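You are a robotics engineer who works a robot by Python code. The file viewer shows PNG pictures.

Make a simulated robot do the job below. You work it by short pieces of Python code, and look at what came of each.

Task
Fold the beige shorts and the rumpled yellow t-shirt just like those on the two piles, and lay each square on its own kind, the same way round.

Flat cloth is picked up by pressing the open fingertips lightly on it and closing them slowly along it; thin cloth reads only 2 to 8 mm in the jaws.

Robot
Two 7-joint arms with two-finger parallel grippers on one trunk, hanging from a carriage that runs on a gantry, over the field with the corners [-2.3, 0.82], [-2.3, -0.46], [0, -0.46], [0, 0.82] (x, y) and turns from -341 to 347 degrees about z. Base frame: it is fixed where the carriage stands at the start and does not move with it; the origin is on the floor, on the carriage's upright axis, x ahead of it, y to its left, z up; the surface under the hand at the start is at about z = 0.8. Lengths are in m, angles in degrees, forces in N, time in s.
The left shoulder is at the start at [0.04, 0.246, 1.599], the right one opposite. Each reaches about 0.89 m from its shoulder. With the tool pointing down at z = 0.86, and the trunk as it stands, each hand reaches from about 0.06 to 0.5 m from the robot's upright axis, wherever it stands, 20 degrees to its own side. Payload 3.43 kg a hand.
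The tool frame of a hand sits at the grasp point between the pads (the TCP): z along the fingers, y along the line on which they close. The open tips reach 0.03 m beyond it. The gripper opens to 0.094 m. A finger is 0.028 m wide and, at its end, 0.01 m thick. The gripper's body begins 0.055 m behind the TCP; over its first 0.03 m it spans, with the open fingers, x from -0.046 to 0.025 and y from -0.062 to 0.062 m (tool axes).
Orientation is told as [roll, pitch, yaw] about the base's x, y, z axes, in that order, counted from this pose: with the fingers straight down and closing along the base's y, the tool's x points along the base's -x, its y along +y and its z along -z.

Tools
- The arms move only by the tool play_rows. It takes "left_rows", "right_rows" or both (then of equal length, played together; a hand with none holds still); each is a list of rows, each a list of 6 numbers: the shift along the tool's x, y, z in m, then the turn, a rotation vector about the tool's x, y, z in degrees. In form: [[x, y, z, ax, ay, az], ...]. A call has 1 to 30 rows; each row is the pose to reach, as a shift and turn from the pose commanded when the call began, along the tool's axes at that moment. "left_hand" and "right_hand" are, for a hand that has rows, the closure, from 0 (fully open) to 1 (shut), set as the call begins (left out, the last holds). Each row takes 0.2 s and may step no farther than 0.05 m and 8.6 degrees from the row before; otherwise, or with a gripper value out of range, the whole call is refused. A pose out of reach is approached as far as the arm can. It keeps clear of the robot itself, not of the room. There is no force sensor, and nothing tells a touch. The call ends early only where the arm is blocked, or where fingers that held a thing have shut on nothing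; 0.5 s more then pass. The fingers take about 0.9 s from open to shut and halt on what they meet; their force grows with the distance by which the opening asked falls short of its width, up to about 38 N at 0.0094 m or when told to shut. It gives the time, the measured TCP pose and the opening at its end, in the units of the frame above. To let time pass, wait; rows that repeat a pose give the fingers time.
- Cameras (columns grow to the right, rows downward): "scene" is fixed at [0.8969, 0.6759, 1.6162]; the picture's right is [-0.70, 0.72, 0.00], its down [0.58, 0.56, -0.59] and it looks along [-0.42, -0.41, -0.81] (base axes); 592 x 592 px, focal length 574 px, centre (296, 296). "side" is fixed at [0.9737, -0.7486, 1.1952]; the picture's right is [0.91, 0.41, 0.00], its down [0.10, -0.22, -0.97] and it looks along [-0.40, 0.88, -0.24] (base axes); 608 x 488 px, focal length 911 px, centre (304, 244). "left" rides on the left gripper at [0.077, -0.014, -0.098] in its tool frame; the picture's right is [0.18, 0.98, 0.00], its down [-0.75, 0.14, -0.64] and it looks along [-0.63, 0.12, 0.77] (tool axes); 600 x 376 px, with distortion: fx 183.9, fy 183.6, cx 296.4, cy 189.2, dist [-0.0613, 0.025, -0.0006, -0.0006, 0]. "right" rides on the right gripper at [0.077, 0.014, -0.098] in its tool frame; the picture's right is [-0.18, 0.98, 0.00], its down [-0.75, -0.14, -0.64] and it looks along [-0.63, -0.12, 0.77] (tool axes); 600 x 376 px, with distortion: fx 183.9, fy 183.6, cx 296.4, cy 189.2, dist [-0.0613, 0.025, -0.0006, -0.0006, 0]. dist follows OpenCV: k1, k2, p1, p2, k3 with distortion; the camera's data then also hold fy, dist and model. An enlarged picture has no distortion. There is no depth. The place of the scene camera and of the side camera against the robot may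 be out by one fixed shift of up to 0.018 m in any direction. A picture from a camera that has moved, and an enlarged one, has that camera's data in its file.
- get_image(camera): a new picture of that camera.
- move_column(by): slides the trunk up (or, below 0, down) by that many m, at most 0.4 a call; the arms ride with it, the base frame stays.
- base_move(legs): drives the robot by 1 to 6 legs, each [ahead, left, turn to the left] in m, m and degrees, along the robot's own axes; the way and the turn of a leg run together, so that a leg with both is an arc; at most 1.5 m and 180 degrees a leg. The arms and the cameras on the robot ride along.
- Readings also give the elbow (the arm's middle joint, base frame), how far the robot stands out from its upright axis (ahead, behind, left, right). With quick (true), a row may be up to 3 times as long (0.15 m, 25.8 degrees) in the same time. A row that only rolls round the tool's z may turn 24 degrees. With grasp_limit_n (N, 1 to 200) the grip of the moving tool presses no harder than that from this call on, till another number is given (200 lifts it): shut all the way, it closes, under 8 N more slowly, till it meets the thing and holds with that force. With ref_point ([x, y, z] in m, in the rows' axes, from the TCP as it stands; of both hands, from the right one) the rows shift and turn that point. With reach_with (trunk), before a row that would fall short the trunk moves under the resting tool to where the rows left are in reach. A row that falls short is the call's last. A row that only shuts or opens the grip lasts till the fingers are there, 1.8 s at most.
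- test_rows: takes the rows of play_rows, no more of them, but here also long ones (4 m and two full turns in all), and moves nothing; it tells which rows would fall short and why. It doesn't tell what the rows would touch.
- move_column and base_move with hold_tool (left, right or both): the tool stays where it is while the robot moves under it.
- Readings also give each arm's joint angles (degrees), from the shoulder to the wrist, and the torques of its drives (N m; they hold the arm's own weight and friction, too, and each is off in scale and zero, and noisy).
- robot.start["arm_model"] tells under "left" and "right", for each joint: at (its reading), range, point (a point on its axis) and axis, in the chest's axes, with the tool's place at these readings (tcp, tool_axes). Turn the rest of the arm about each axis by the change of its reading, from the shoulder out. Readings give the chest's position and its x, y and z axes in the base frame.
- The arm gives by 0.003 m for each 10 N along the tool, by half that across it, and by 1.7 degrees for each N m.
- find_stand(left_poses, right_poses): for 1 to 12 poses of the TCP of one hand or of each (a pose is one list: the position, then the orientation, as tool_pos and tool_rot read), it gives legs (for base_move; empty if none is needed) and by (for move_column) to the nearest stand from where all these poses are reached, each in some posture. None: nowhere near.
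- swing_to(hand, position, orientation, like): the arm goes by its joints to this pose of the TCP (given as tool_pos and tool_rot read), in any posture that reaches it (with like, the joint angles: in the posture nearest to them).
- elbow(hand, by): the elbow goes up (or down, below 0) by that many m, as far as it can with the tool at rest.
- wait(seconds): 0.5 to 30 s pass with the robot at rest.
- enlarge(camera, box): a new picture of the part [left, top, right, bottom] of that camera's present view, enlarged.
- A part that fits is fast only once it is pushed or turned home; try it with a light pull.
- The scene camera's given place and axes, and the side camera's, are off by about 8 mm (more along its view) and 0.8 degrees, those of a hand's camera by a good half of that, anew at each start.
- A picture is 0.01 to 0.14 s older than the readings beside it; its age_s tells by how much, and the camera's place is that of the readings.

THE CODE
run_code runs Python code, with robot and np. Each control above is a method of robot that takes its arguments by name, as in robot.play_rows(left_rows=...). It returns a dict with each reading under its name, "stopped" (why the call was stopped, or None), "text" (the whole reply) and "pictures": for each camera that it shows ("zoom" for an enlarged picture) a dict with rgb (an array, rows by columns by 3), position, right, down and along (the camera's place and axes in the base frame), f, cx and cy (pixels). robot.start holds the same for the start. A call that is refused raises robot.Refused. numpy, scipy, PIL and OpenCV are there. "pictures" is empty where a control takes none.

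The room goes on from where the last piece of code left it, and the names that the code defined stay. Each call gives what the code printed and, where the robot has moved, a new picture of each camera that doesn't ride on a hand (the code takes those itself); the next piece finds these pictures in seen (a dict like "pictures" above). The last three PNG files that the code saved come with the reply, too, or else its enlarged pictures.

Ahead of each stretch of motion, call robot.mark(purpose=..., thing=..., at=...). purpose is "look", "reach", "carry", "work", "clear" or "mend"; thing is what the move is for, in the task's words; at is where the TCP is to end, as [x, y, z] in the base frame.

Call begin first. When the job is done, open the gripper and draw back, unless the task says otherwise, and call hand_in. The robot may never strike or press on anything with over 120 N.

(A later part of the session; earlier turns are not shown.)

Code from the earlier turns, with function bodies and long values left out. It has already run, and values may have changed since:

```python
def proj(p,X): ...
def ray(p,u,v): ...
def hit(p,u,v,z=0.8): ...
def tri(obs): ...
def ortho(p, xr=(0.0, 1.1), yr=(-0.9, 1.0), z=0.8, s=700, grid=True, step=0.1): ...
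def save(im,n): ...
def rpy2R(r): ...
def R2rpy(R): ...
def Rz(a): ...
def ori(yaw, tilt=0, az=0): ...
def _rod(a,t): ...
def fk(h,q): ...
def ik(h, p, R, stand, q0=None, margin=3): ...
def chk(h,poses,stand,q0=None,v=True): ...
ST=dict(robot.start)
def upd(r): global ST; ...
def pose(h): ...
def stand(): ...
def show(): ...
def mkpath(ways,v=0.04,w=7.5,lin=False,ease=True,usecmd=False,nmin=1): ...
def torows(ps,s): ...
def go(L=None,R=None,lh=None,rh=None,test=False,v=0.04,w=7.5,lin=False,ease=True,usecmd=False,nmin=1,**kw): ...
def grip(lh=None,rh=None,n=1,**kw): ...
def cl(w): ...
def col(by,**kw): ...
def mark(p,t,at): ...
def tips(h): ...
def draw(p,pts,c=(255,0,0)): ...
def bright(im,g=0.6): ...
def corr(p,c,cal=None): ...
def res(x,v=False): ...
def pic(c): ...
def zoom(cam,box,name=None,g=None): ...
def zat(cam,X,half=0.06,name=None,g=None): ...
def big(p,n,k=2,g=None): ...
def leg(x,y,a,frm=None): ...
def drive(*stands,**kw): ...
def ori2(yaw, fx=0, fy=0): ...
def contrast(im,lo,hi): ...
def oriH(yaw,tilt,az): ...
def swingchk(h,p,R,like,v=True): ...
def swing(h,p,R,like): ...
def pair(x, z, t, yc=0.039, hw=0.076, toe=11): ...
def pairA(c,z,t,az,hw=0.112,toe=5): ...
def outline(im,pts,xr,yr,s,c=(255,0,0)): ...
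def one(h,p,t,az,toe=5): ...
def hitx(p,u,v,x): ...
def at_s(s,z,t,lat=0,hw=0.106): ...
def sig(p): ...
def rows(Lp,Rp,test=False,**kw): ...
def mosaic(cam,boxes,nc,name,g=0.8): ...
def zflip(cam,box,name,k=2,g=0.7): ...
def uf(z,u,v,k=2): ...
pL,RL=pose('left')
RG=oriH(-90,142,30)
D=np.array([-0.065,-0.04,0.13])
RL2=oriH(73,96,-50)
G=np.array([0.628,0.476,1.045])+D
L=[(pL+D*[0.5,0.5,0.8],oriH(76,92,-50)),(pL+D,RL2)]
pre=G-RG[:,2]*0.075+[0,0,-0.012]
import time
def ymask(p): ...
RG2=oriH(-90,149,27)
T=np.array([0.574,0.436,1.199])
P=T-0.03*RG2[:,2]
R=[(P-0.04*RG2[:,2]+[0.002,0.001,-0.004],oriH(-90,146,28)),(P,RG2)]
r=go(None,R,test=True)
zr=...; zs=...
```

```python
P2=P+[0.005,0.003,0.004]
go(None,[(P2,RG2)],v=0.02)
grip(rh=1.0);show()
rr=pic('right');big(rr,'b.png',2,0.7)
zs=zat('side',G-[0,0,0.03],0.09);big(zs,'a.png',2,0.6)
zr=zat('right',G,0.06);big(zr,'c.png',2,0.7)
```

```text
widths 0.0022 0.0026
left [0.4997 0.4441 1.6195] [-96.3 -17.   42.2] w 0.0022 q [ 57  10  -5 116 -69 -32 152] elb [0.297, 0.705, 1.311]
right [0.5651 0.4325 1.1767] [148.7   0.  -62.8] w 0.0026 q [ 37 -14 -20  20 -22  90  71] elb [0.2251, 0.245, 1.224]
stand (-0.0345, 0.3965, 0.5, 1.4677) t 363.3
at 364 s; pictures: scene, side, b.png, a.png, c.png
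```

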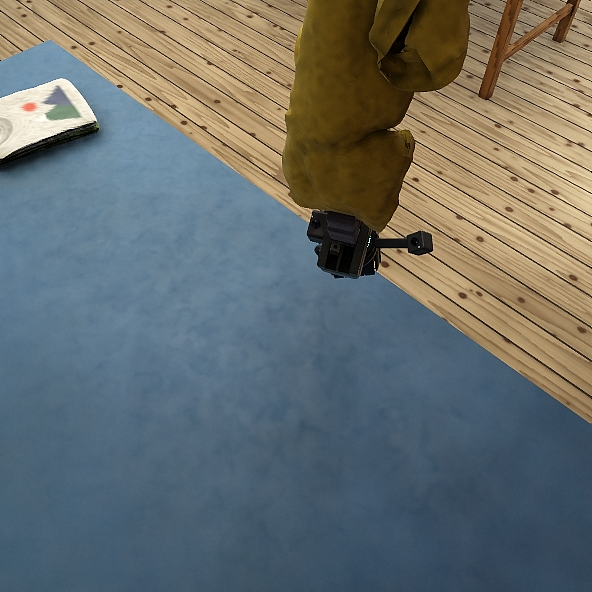

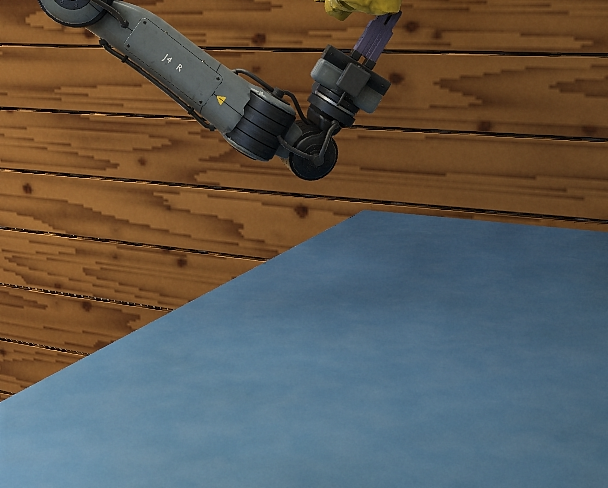

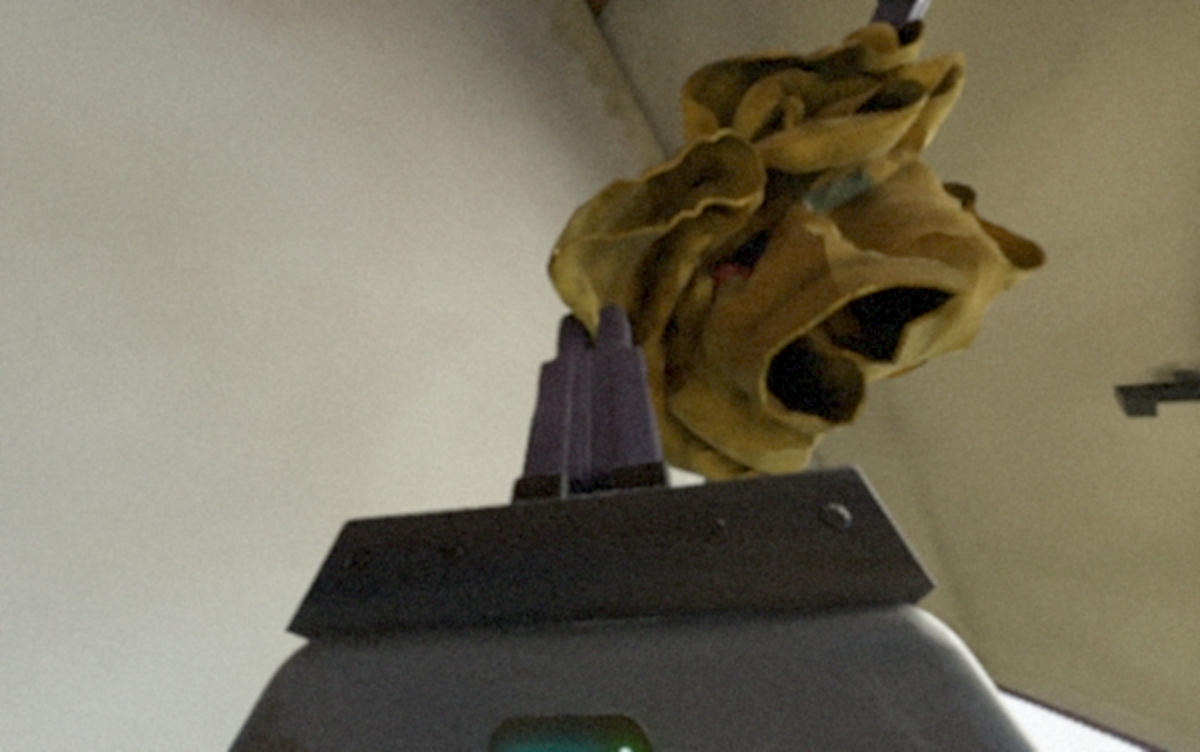

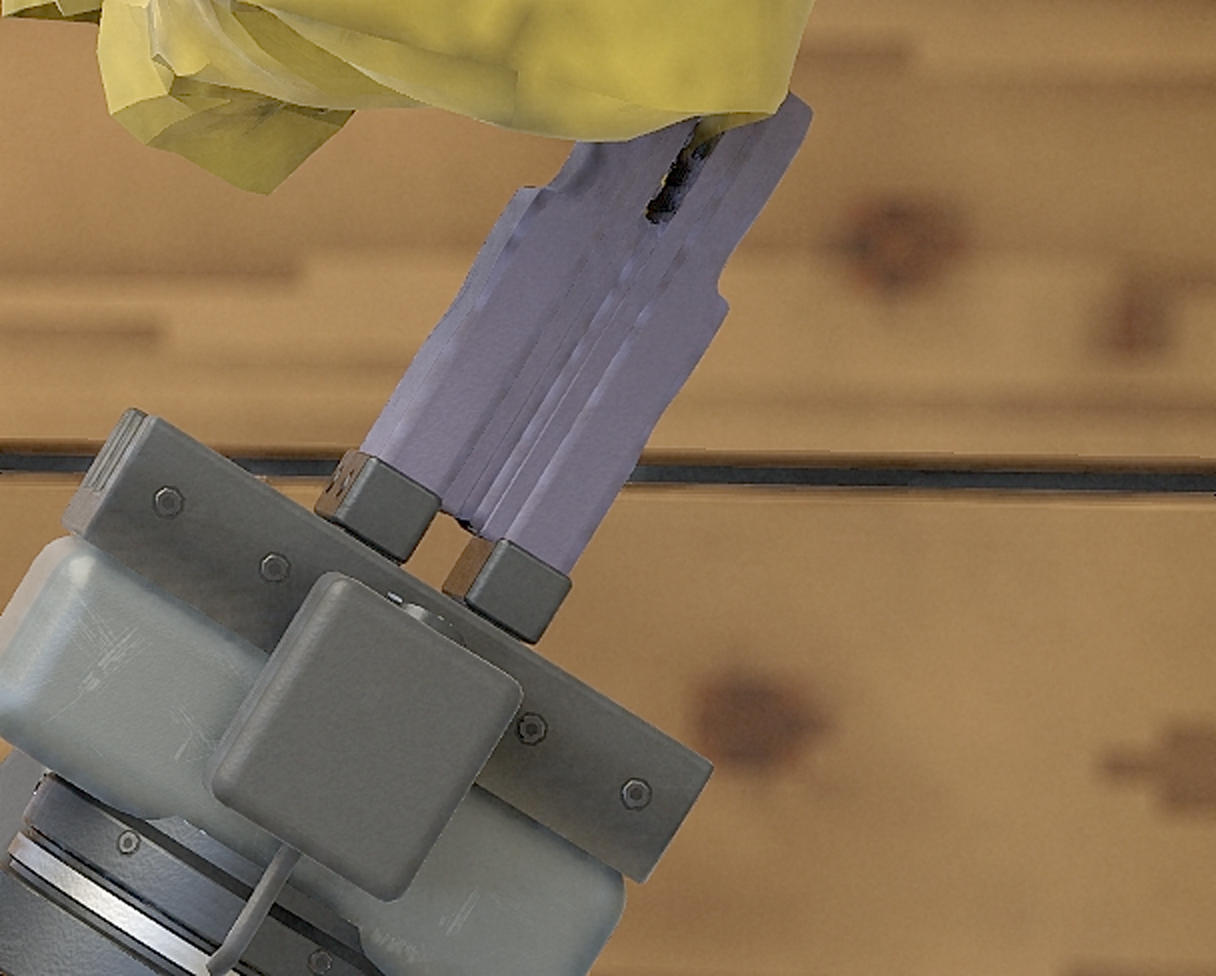

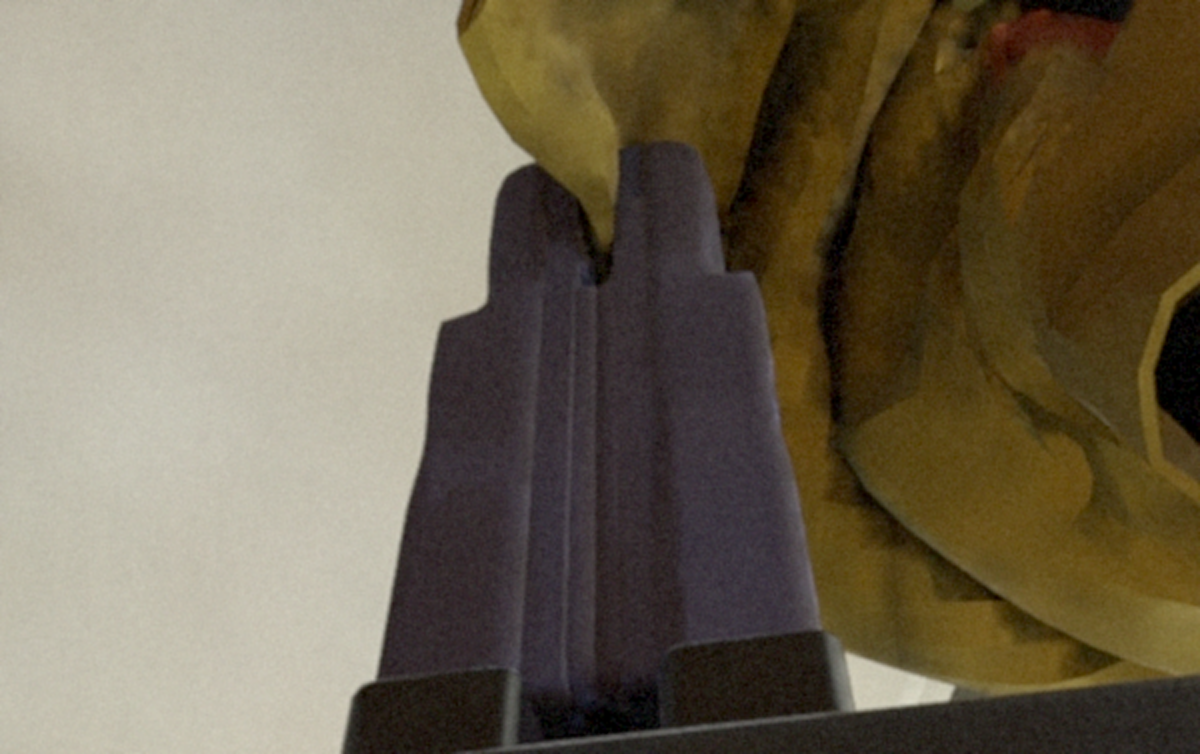

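```python
L=[((0.55,0.56,1.56),oriH(73,92,-45)),((0.55,0.59,1.32),oriH(60,80,-40))]
R=[((0.55,0.34,1.27),oriH(-70,120,35)),((0.56,0.29,1.41),oriH(0,90,25))]
r=go(L,R,test=True)
chk('left',L,stand(),ST['left_joint angles']);chk('right',R,stand(),ST['right_joint angles'])
if 'every row' in r['text']:
    mark('work','yellow t-shirt: hang it from its shoulder',[0.56,0.29,1.41])
    go(L,R);show()
    rr=pic('right');big(rr,'b.png',2,0.7)
    l=pic('left');big(l,'a.png',2,0.7)
```

```text
16 rows; every row is in reach
left [0.55 0.56 1.56] q [ 49  20   6 111 -72 -21 144] err 0.000 0.0 elbow [0.26 0.76 1.28]
left [0.55 0.59 1.32] q [ 19  21   7 112 -60 -20 108] err 0.000 0.0 elbow [0.13 0.77 1.18]
right [0.55 0.34 1.27] q [  6   2 -11  96 -20  20  78] err 0.000 0.0 elbow [0.07 0.15 1.13]
right [0.56 0.29 1.41] q [ 24  22 -17 123 -20 -42  41] err 0.000 0.0 elbow [0.17 0.03 1.19]
left [0.5497 0.5902 1.3199] [-78.4 -29.5  44. ] w 0.0022 q [ 19  24   4 112 -58 -19 109] elb [0.129, 0.787, 1.186]
right [0.5584 0.2887 1.4101] [ 95.5 -89.8 -70.6] w 0.0026 q [ 21  10  -8 123 -28 -44  34] elb [0.154, 0.098, 1.165]
stand (-0.0345, 0.3965, 0.5, 1.4668) t 367.5
at 368 s; pictures: scene, side, b.png, a.png
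```

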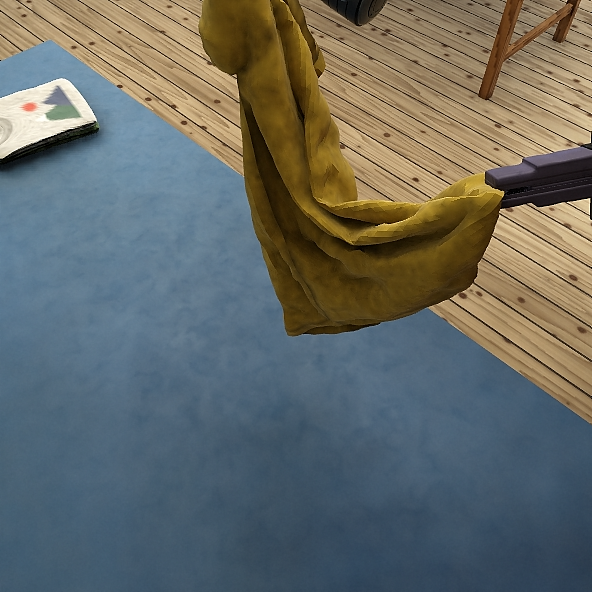

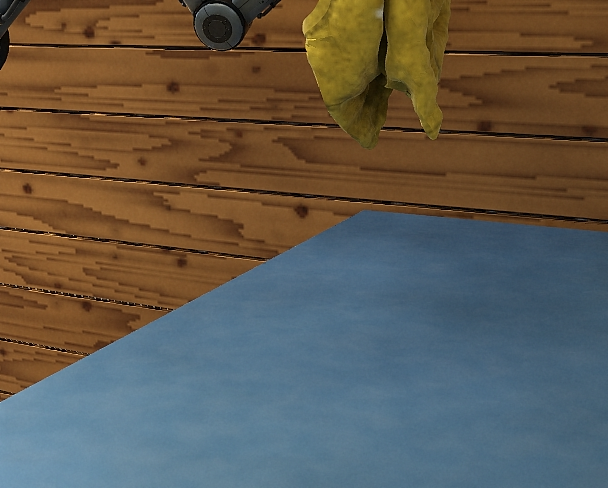

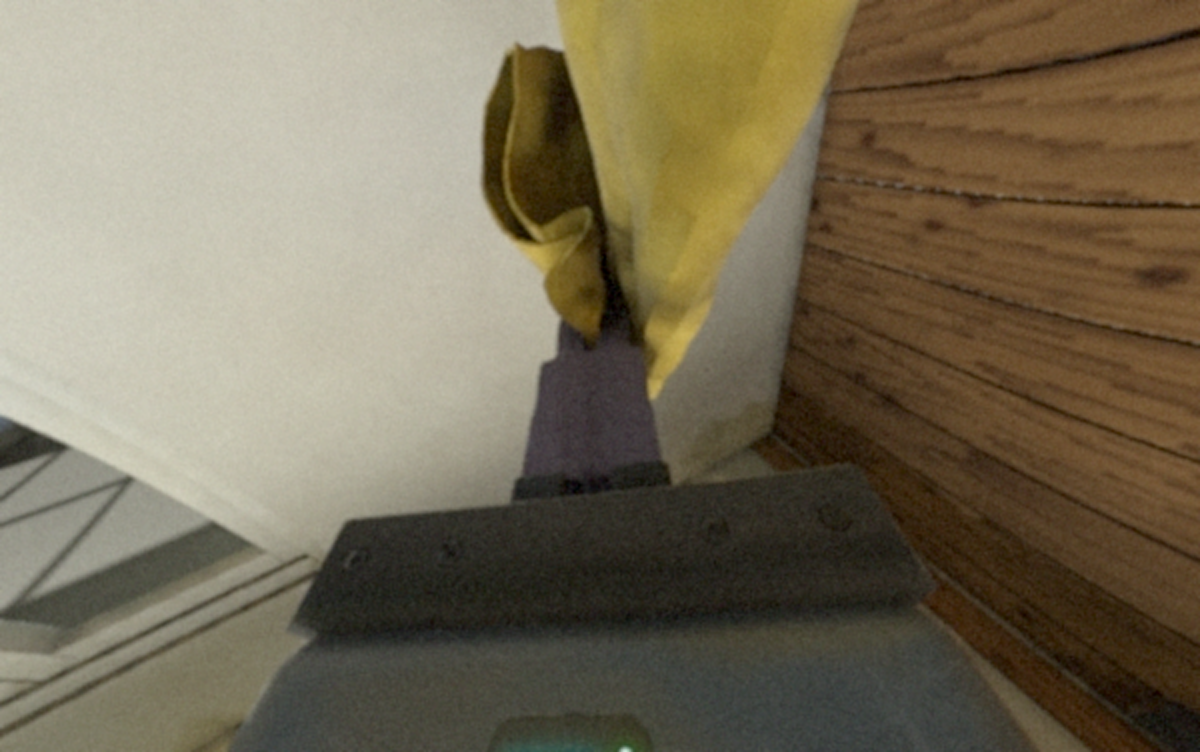

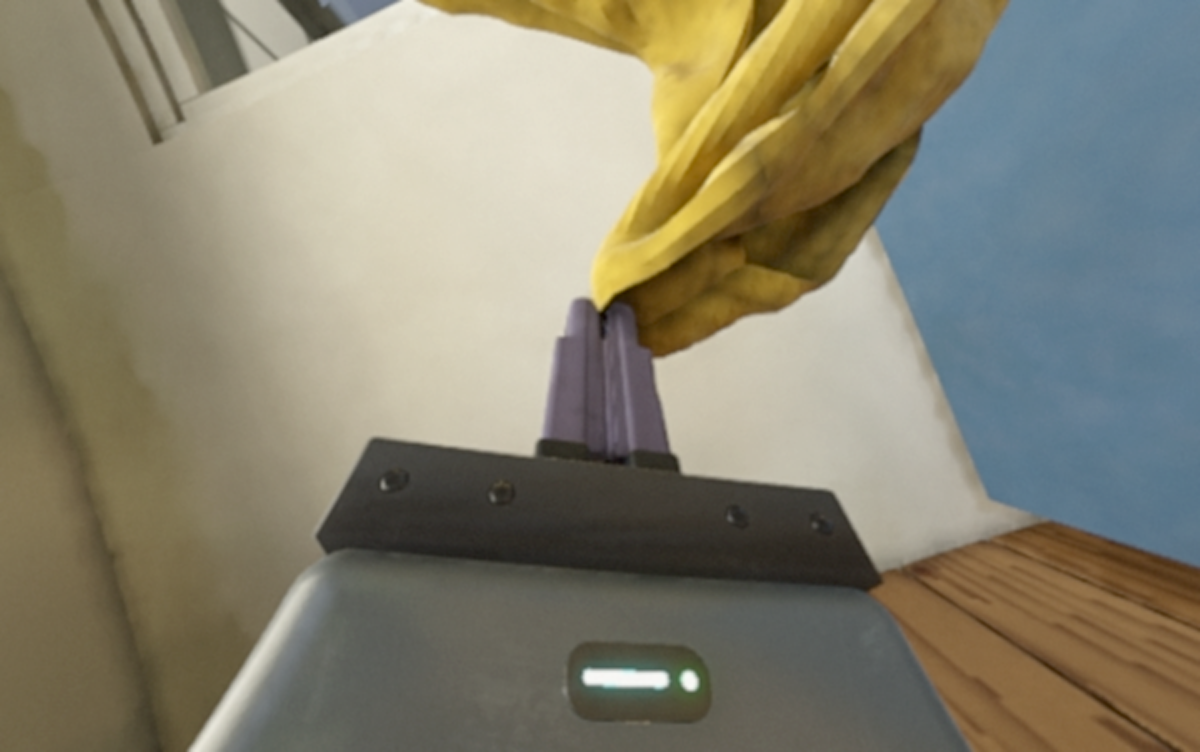

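```python
L=[((0.56,0.49,1.13),oriH(15,80,-40))]
R=[((0.58,0.33,1.42),oriH(90,85,15))]
r=go(L,R,test=True)
chk('left',L,stand(),ST['left_joint angles']);chk('right',R,stand(),ST['right_joint angles'])
if 'every row' in r['text']:
    go(L,R)
    mark('clear','yellow t-shirt side seam',[0.50,0.53,1.12])
    grip(lh=cl(0.045))
    go([((0.50,0.52,1.11),oriH(0,85,-45))],None);show()
    upd(robot.wait(seconds=1.0))
    l=pic('left');big(l,'a.png',2,0.7)
    zs=zat('side',np.array([0.6,0.35,1.05]),0.2);big(zs,'b.png',2,0.6)
```

```text
14 rows; every row is in reach
left [0.56 0.49 1.13] q [ 10  20 -20  95 -25  -8  39] err 0.000 0.0 elbow [0.09 0.75 1.16]
right [0.58 0.33 1.42] q [ 51  35 -54 119   4 -60 -36] err 0.000 0.0 elbow [ 0.25 -0.02  1.3 ]
widths 0.0455 0.0026
left [0.5006 0.5195 1.1102] [ -1.3 -85.  -43.4] w 0.0455 q [  1  26 -18  99 -26   5  24] elb [0.037, 0.786, 1.16]
right [0.5805 0.3302 1.4199] [-85.3   0.1 104.7] w 0.0026 q [ 47  32 -49 118   6 -60 -43] elb [0.242, -0.003, 1.276]
stand (-0.0345, 0.3965, 0.5, 1.4668) t 375.4
at 377 s; pictures: scene, side, a.png, b.png
```

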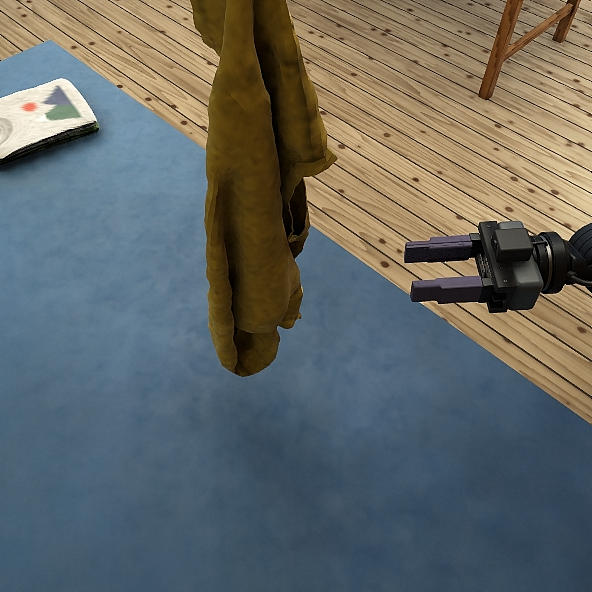

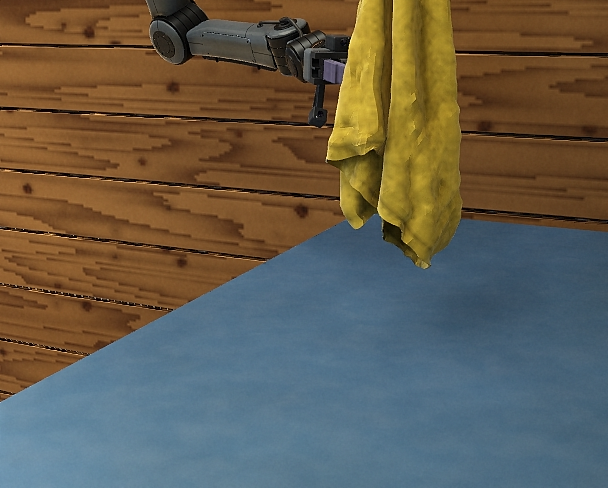

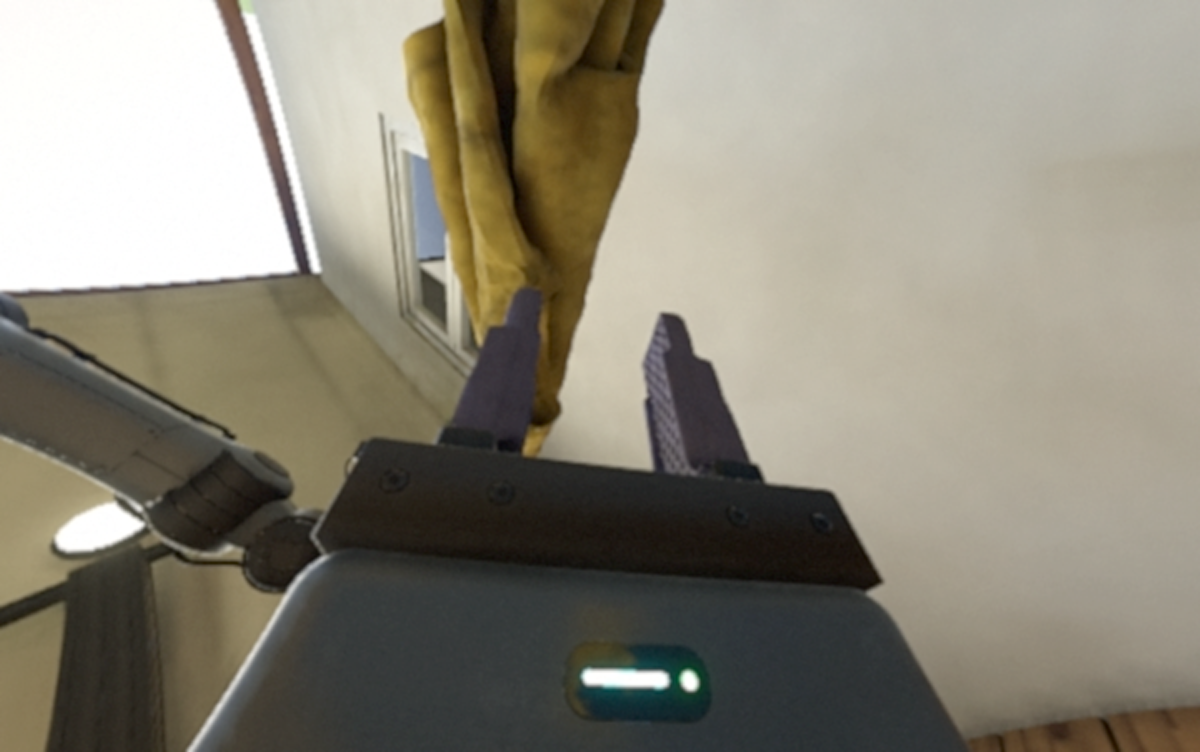

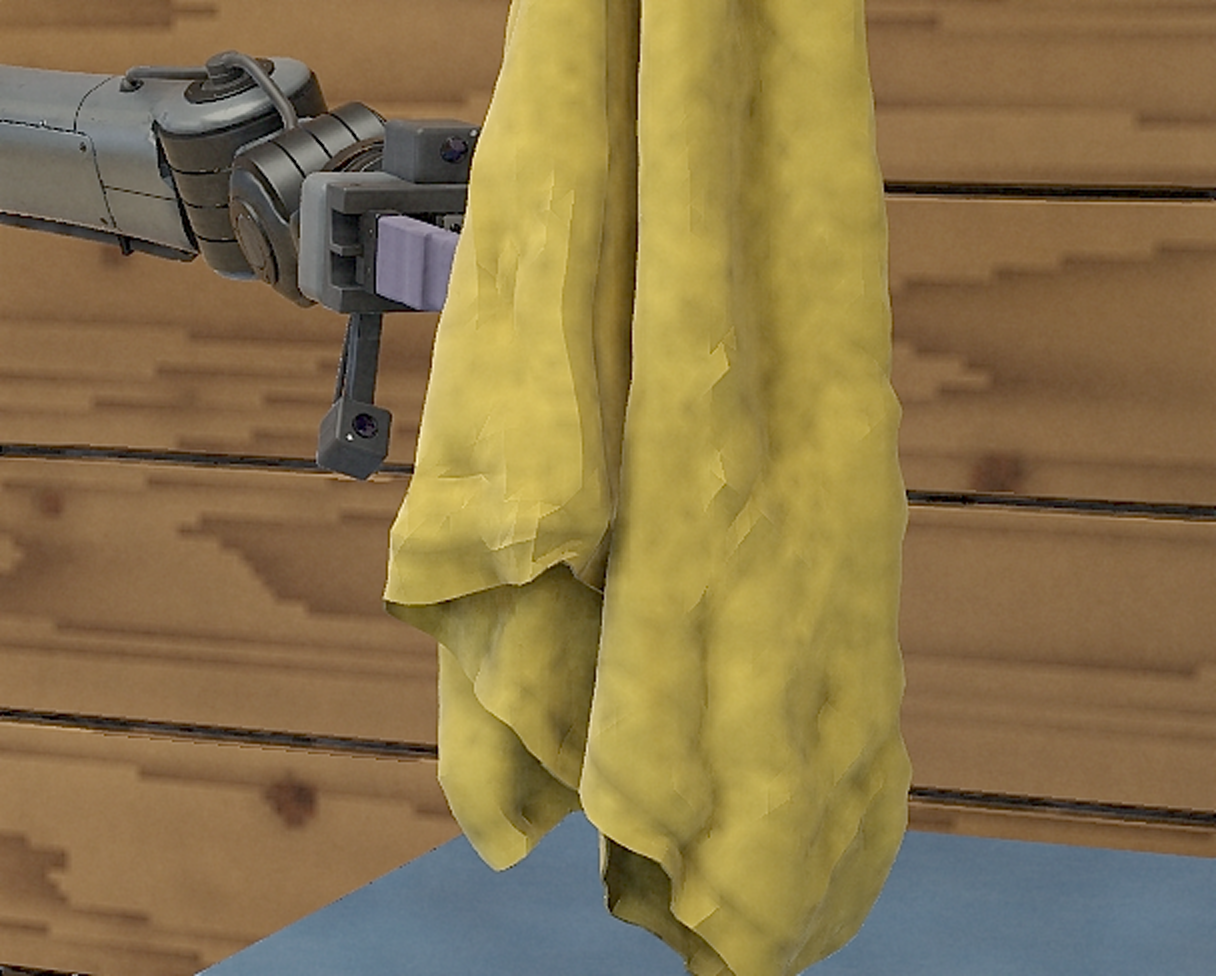

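```python
upd(robot.wait(seconds=1.0))
za=zflip('left',[180,0,350,107],'a.png')
zc=zflip('left',[180,0,350,235],'c.png',3)
z=zat('scene',np.array([0.58,0.36,1.14]),0.13);big(z,'b.png',2,0.5)
```

```text
at 380 s; pictures: scene, side, a.png, c.png, b.png
```

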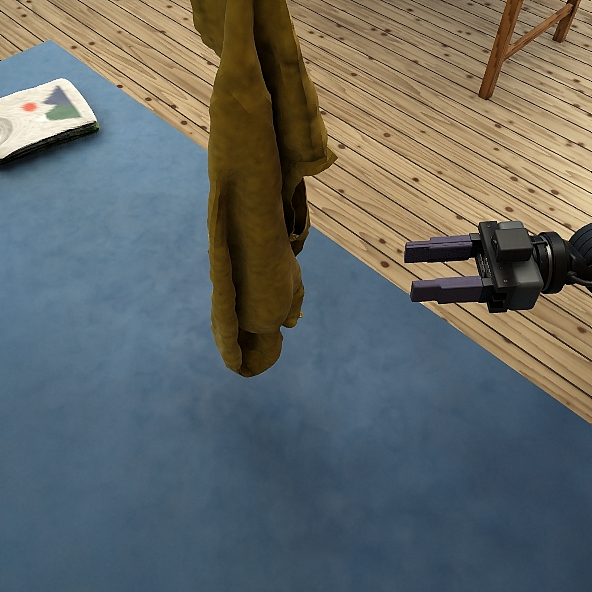

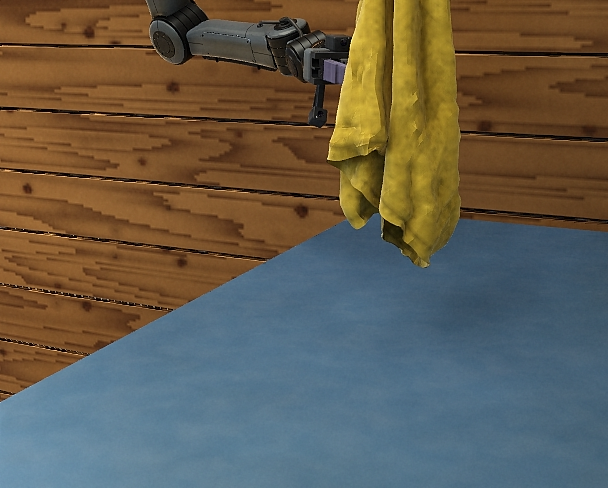

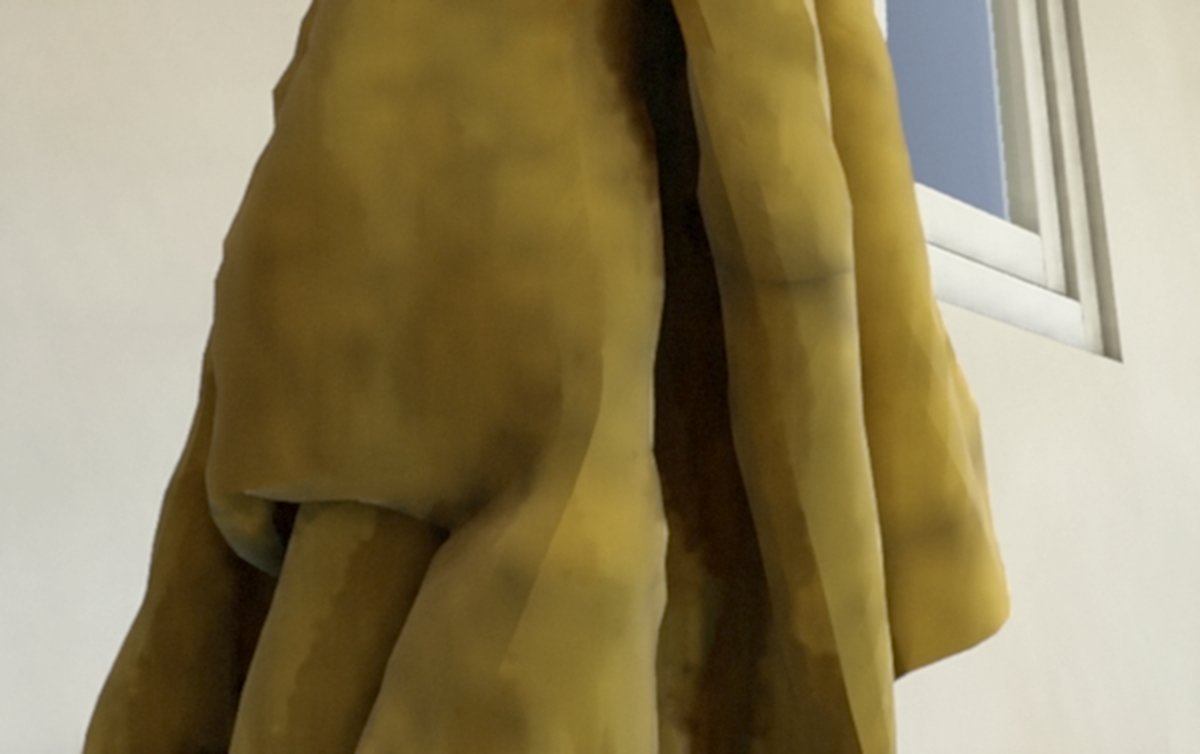

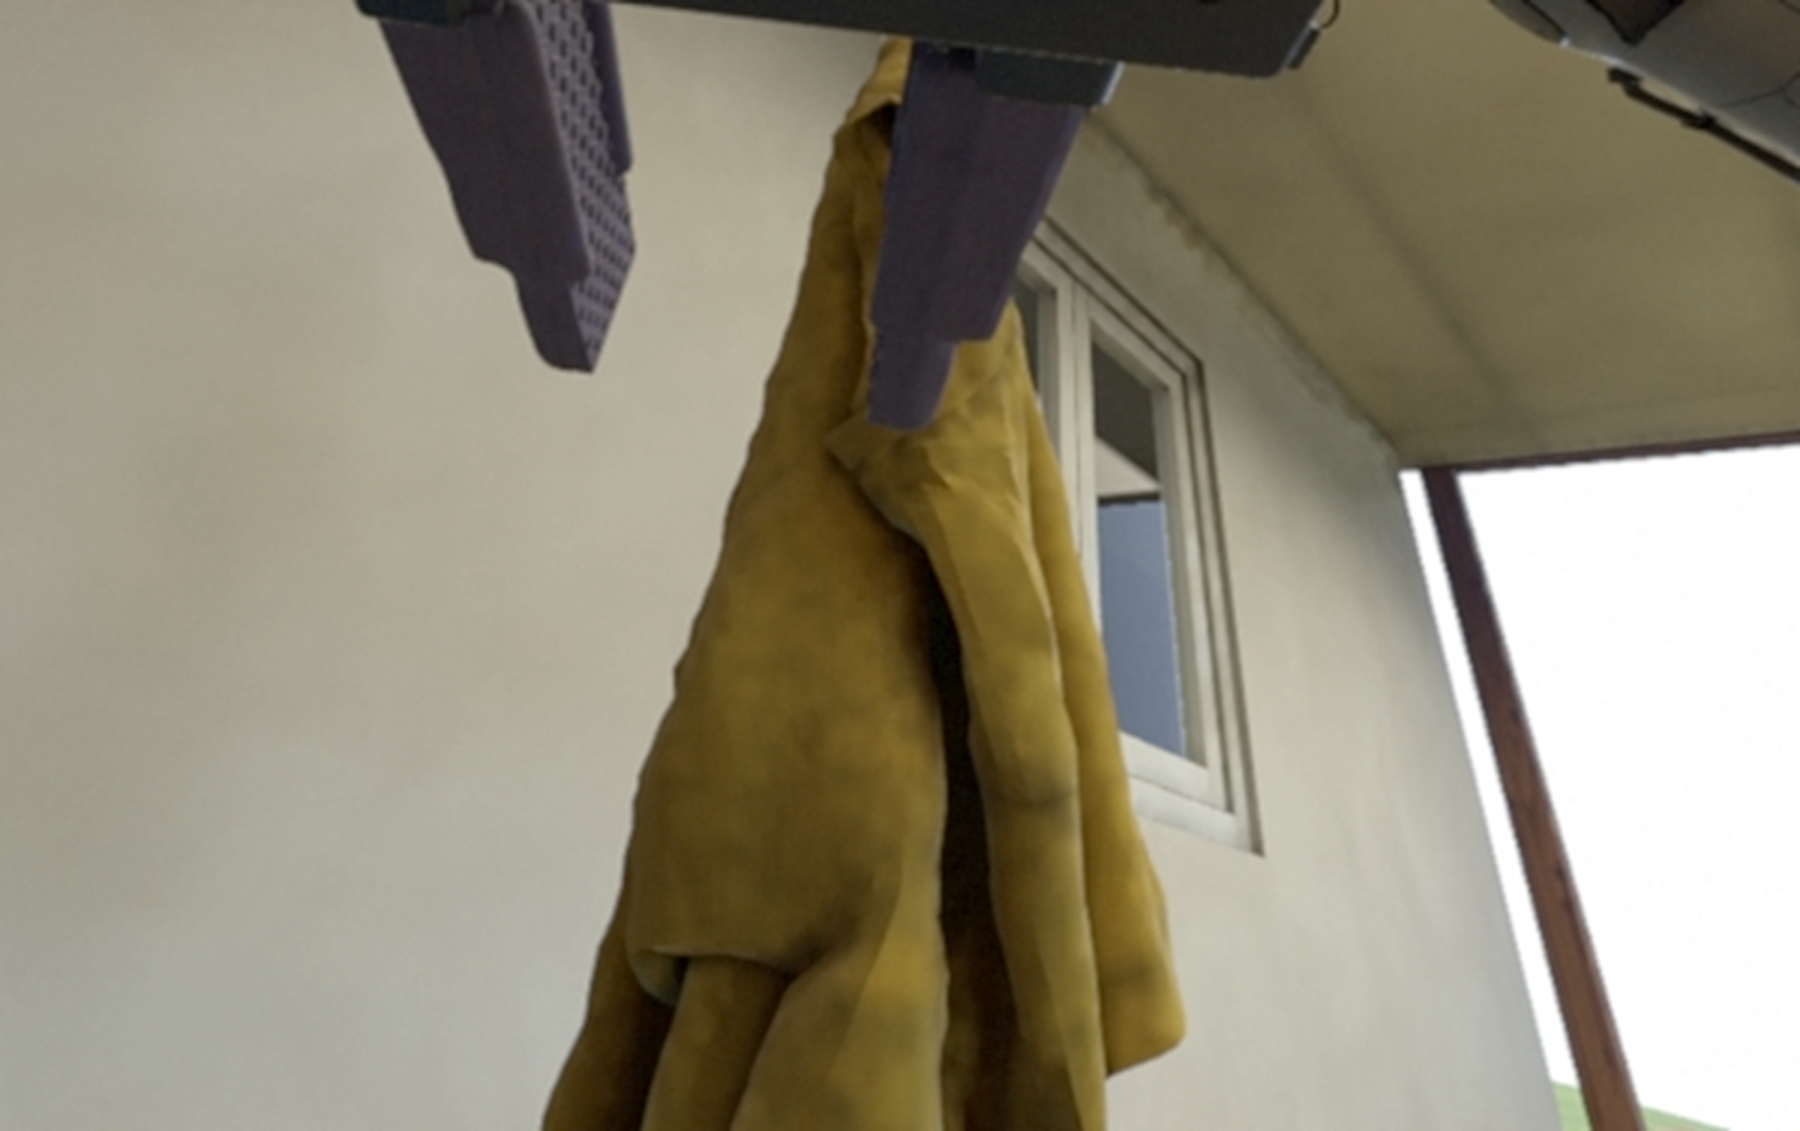

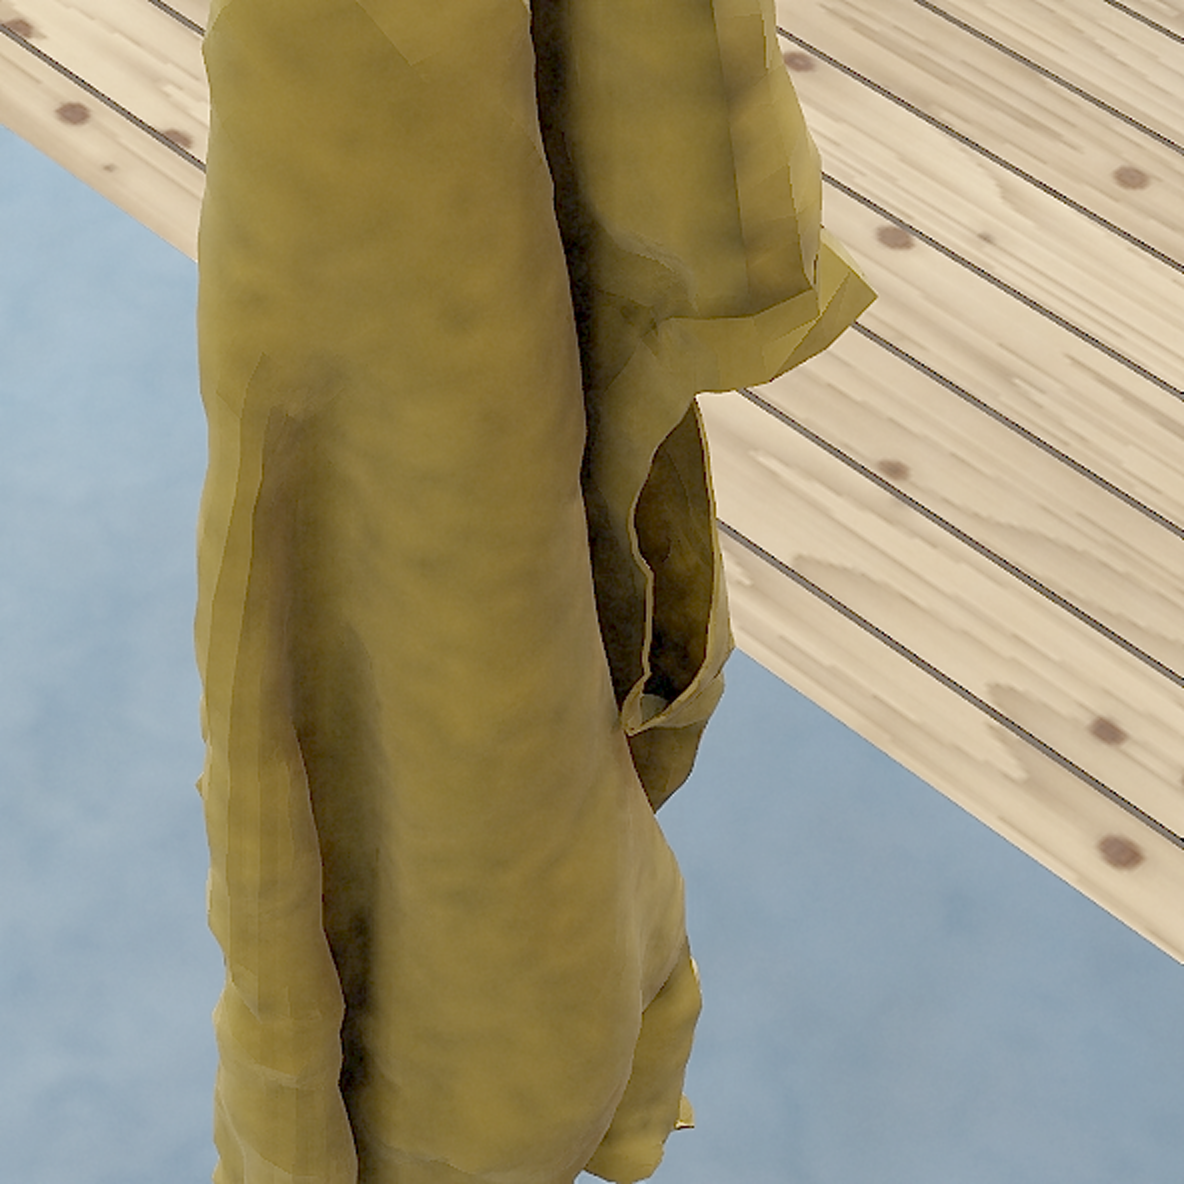

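```python
print('collar top',tri([uf(zc,880,95,3),(z,760/2,380/2)]))
print('collar low',tri([uf(zc,828,440,3),(z,630/2,732/2)]))
X=tri([uf(zc,828,440,3),(z,630/2,732/2)])[0]
l=pic('left')
zs=zat('side',np.array([0.57,0.36,1.08]),0.12);big(zs,'b.png',2,0.6)
for nm,(u,v) in dict(s1=(1010,600),kink=(1045,795),s3=(1070,1000),s4=(1090,1125),cor=(1185,1030)).items():
    p,uu,vv=uf(zc,u,v,3);d=ray(p,uu,vv)
    print(nm,[np.round(p['position']+d*(yy-p['position'][1])/d[1],3) for yy in (0.40,0.37,0.34)])
print(tri([uf(zc,1185,1030,3),(zs,*proj(zs,hit(pic('side'),329,160,1.0)))]))
rr=pic('right');big(rr,'a.png',2,0.7)
```

```text
collar top (array([0.5832, 0.4176, 1.2532]), [array([ 7.1, -8.8]), array([ 20.5, -28.1])])
collar low (array([0.6018, 0.3935, 1.142 ]), [array([ 1.3, -0.9]), array([ 0.9, -3.6])])
s1 [array([0.53 , 0.4  , 1.092]), array([0.549, 0.37 , 1.1  ]), array([0.567, 0.34 , 1.108])]
kink [array([0.521, 0.4  , 1.055]), array([0.539, 0.37 , 1.057]), array([0.556, 0.34 , 1.06 ])]
s3 [array([0.517, 0.4  , 1.026]), array([0.534, 0.37 , 1.023]), array([0.551, 0.34 , 1.02 ])]
s4 [array([0.514, 0.4  , 1.011]), array([0.53 , 0.37 , 1.006]), array([0.547, 0.34 , 1.001])]
cor [array([0.497, 0.4  , 1.027]), array([0.511, 0.37 , 1.024]), array([0.524, 0.34 , 1.021])]
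(array([0.5481, 0.2912, 1.0175]), [array([2.1, 0.9]), array([-3.8,  0.6])])
at 380 s; pictures: b.png, a.png
```

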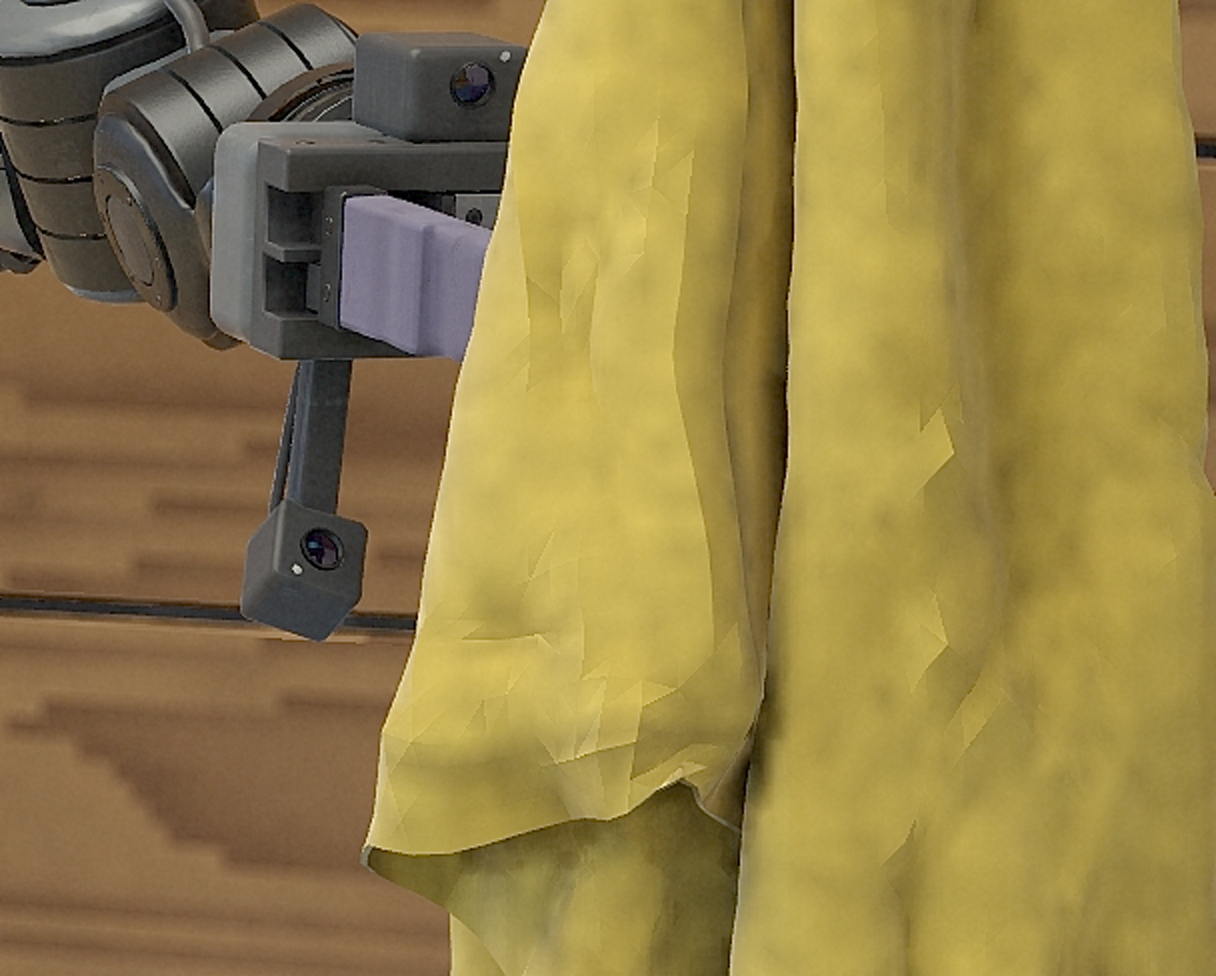

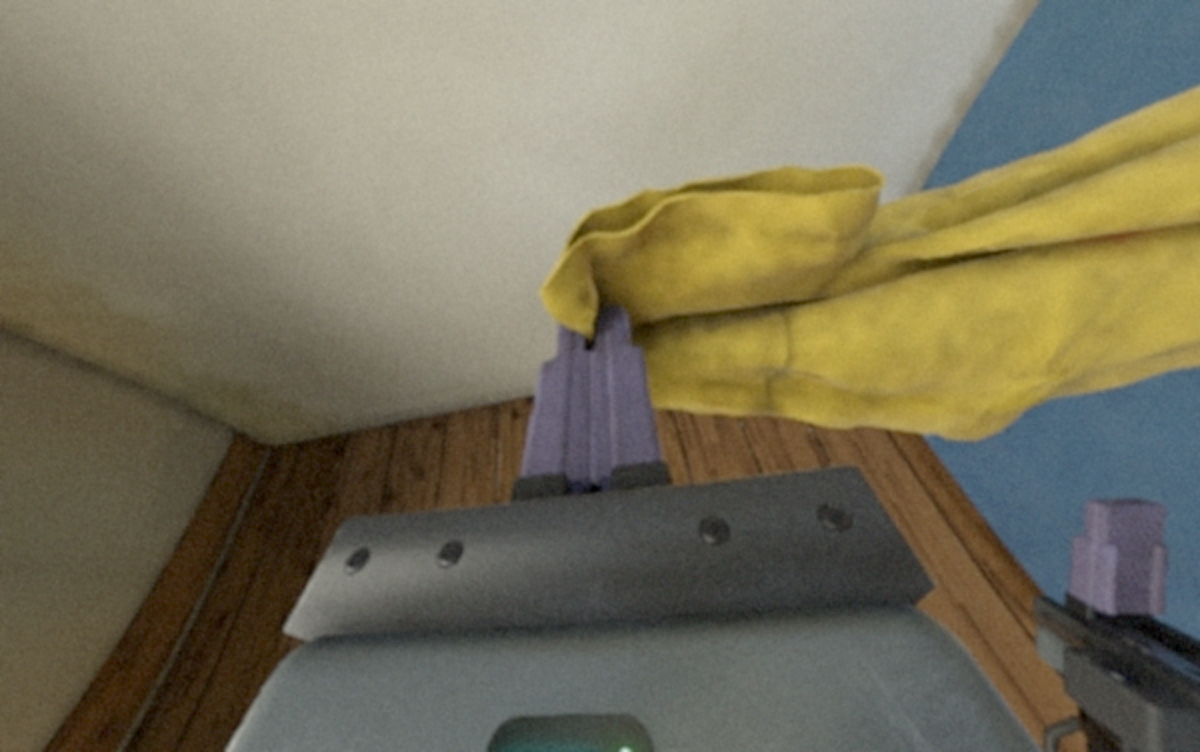

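```python
sd=pic('side')
d=ray(sd,355,228);print([np.round(sd['position']+d*(yy-sd['position'][1])/d[1],3) for yy in (0.37,0.34)])
d=ray(sd,341,195);print([np.round(sd['position']+d*(yy-sd['position'][1])/d[1],3) for yy in (0.37,0.34)])
RA=oriH(0,88,-57)
S=np.array([0.545,0.347,0.99])
L=[(S-RA[:,2]*0.085,RA)]
r=go(L,None,test=True)
chk('left',L+[(S-RA[:,2]*0.01,RA)],stand(),ST['left_joint angles'])
if 'every row' in r['text']:
    mark('reach','yellow t-shirt second shoulder',list(S))
    go(L,None);show()
    zc=zflip('left',[200,0,400,200],'c.png',3)
    zs=zat('side',np.array([0.55,0.35,0.98]),0.08);big(zs,'b.png',2,0.6)
```

```text
[array([0.555, 0.37 , 0.916]), array([0.566, 0.34 , 0.923])]
[array([0.534, 0.37 , 0.959]), array([0.546, 0.34 , 0.965])]
5 rows; every row is in reach
left [0.499 0.418 0.993] q [ 14  16 -34  66 -28  25   9] err 0.000 0.0 elbow [0.11 0.72 1.15]
left [0.54  0.355 0.99 ] q [ 24   7 -38  51 -26  27   8] err 0.000 0.0 elbow [0.16 0.67 1.17]
left [0.499  0.4185 0.9925] [  8.6 -88.1 -65.6] w 0.0455 q [ 15  16 -33  65 -29  26   9] elb [0.11, 0.72, 1.153]
right [0.5804 0.3303 1.4199] [-85.2   0.1 104.7] w 0.0026 q [ 47  32 -49 118   6 -60 -43] elb [0.242, -0.003, 1.276]
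stand (-0.0345, 0.3965, 0.5, 1.4668) t 381.9
at 382 s; pictures: scene, side, c.png, b.png
```

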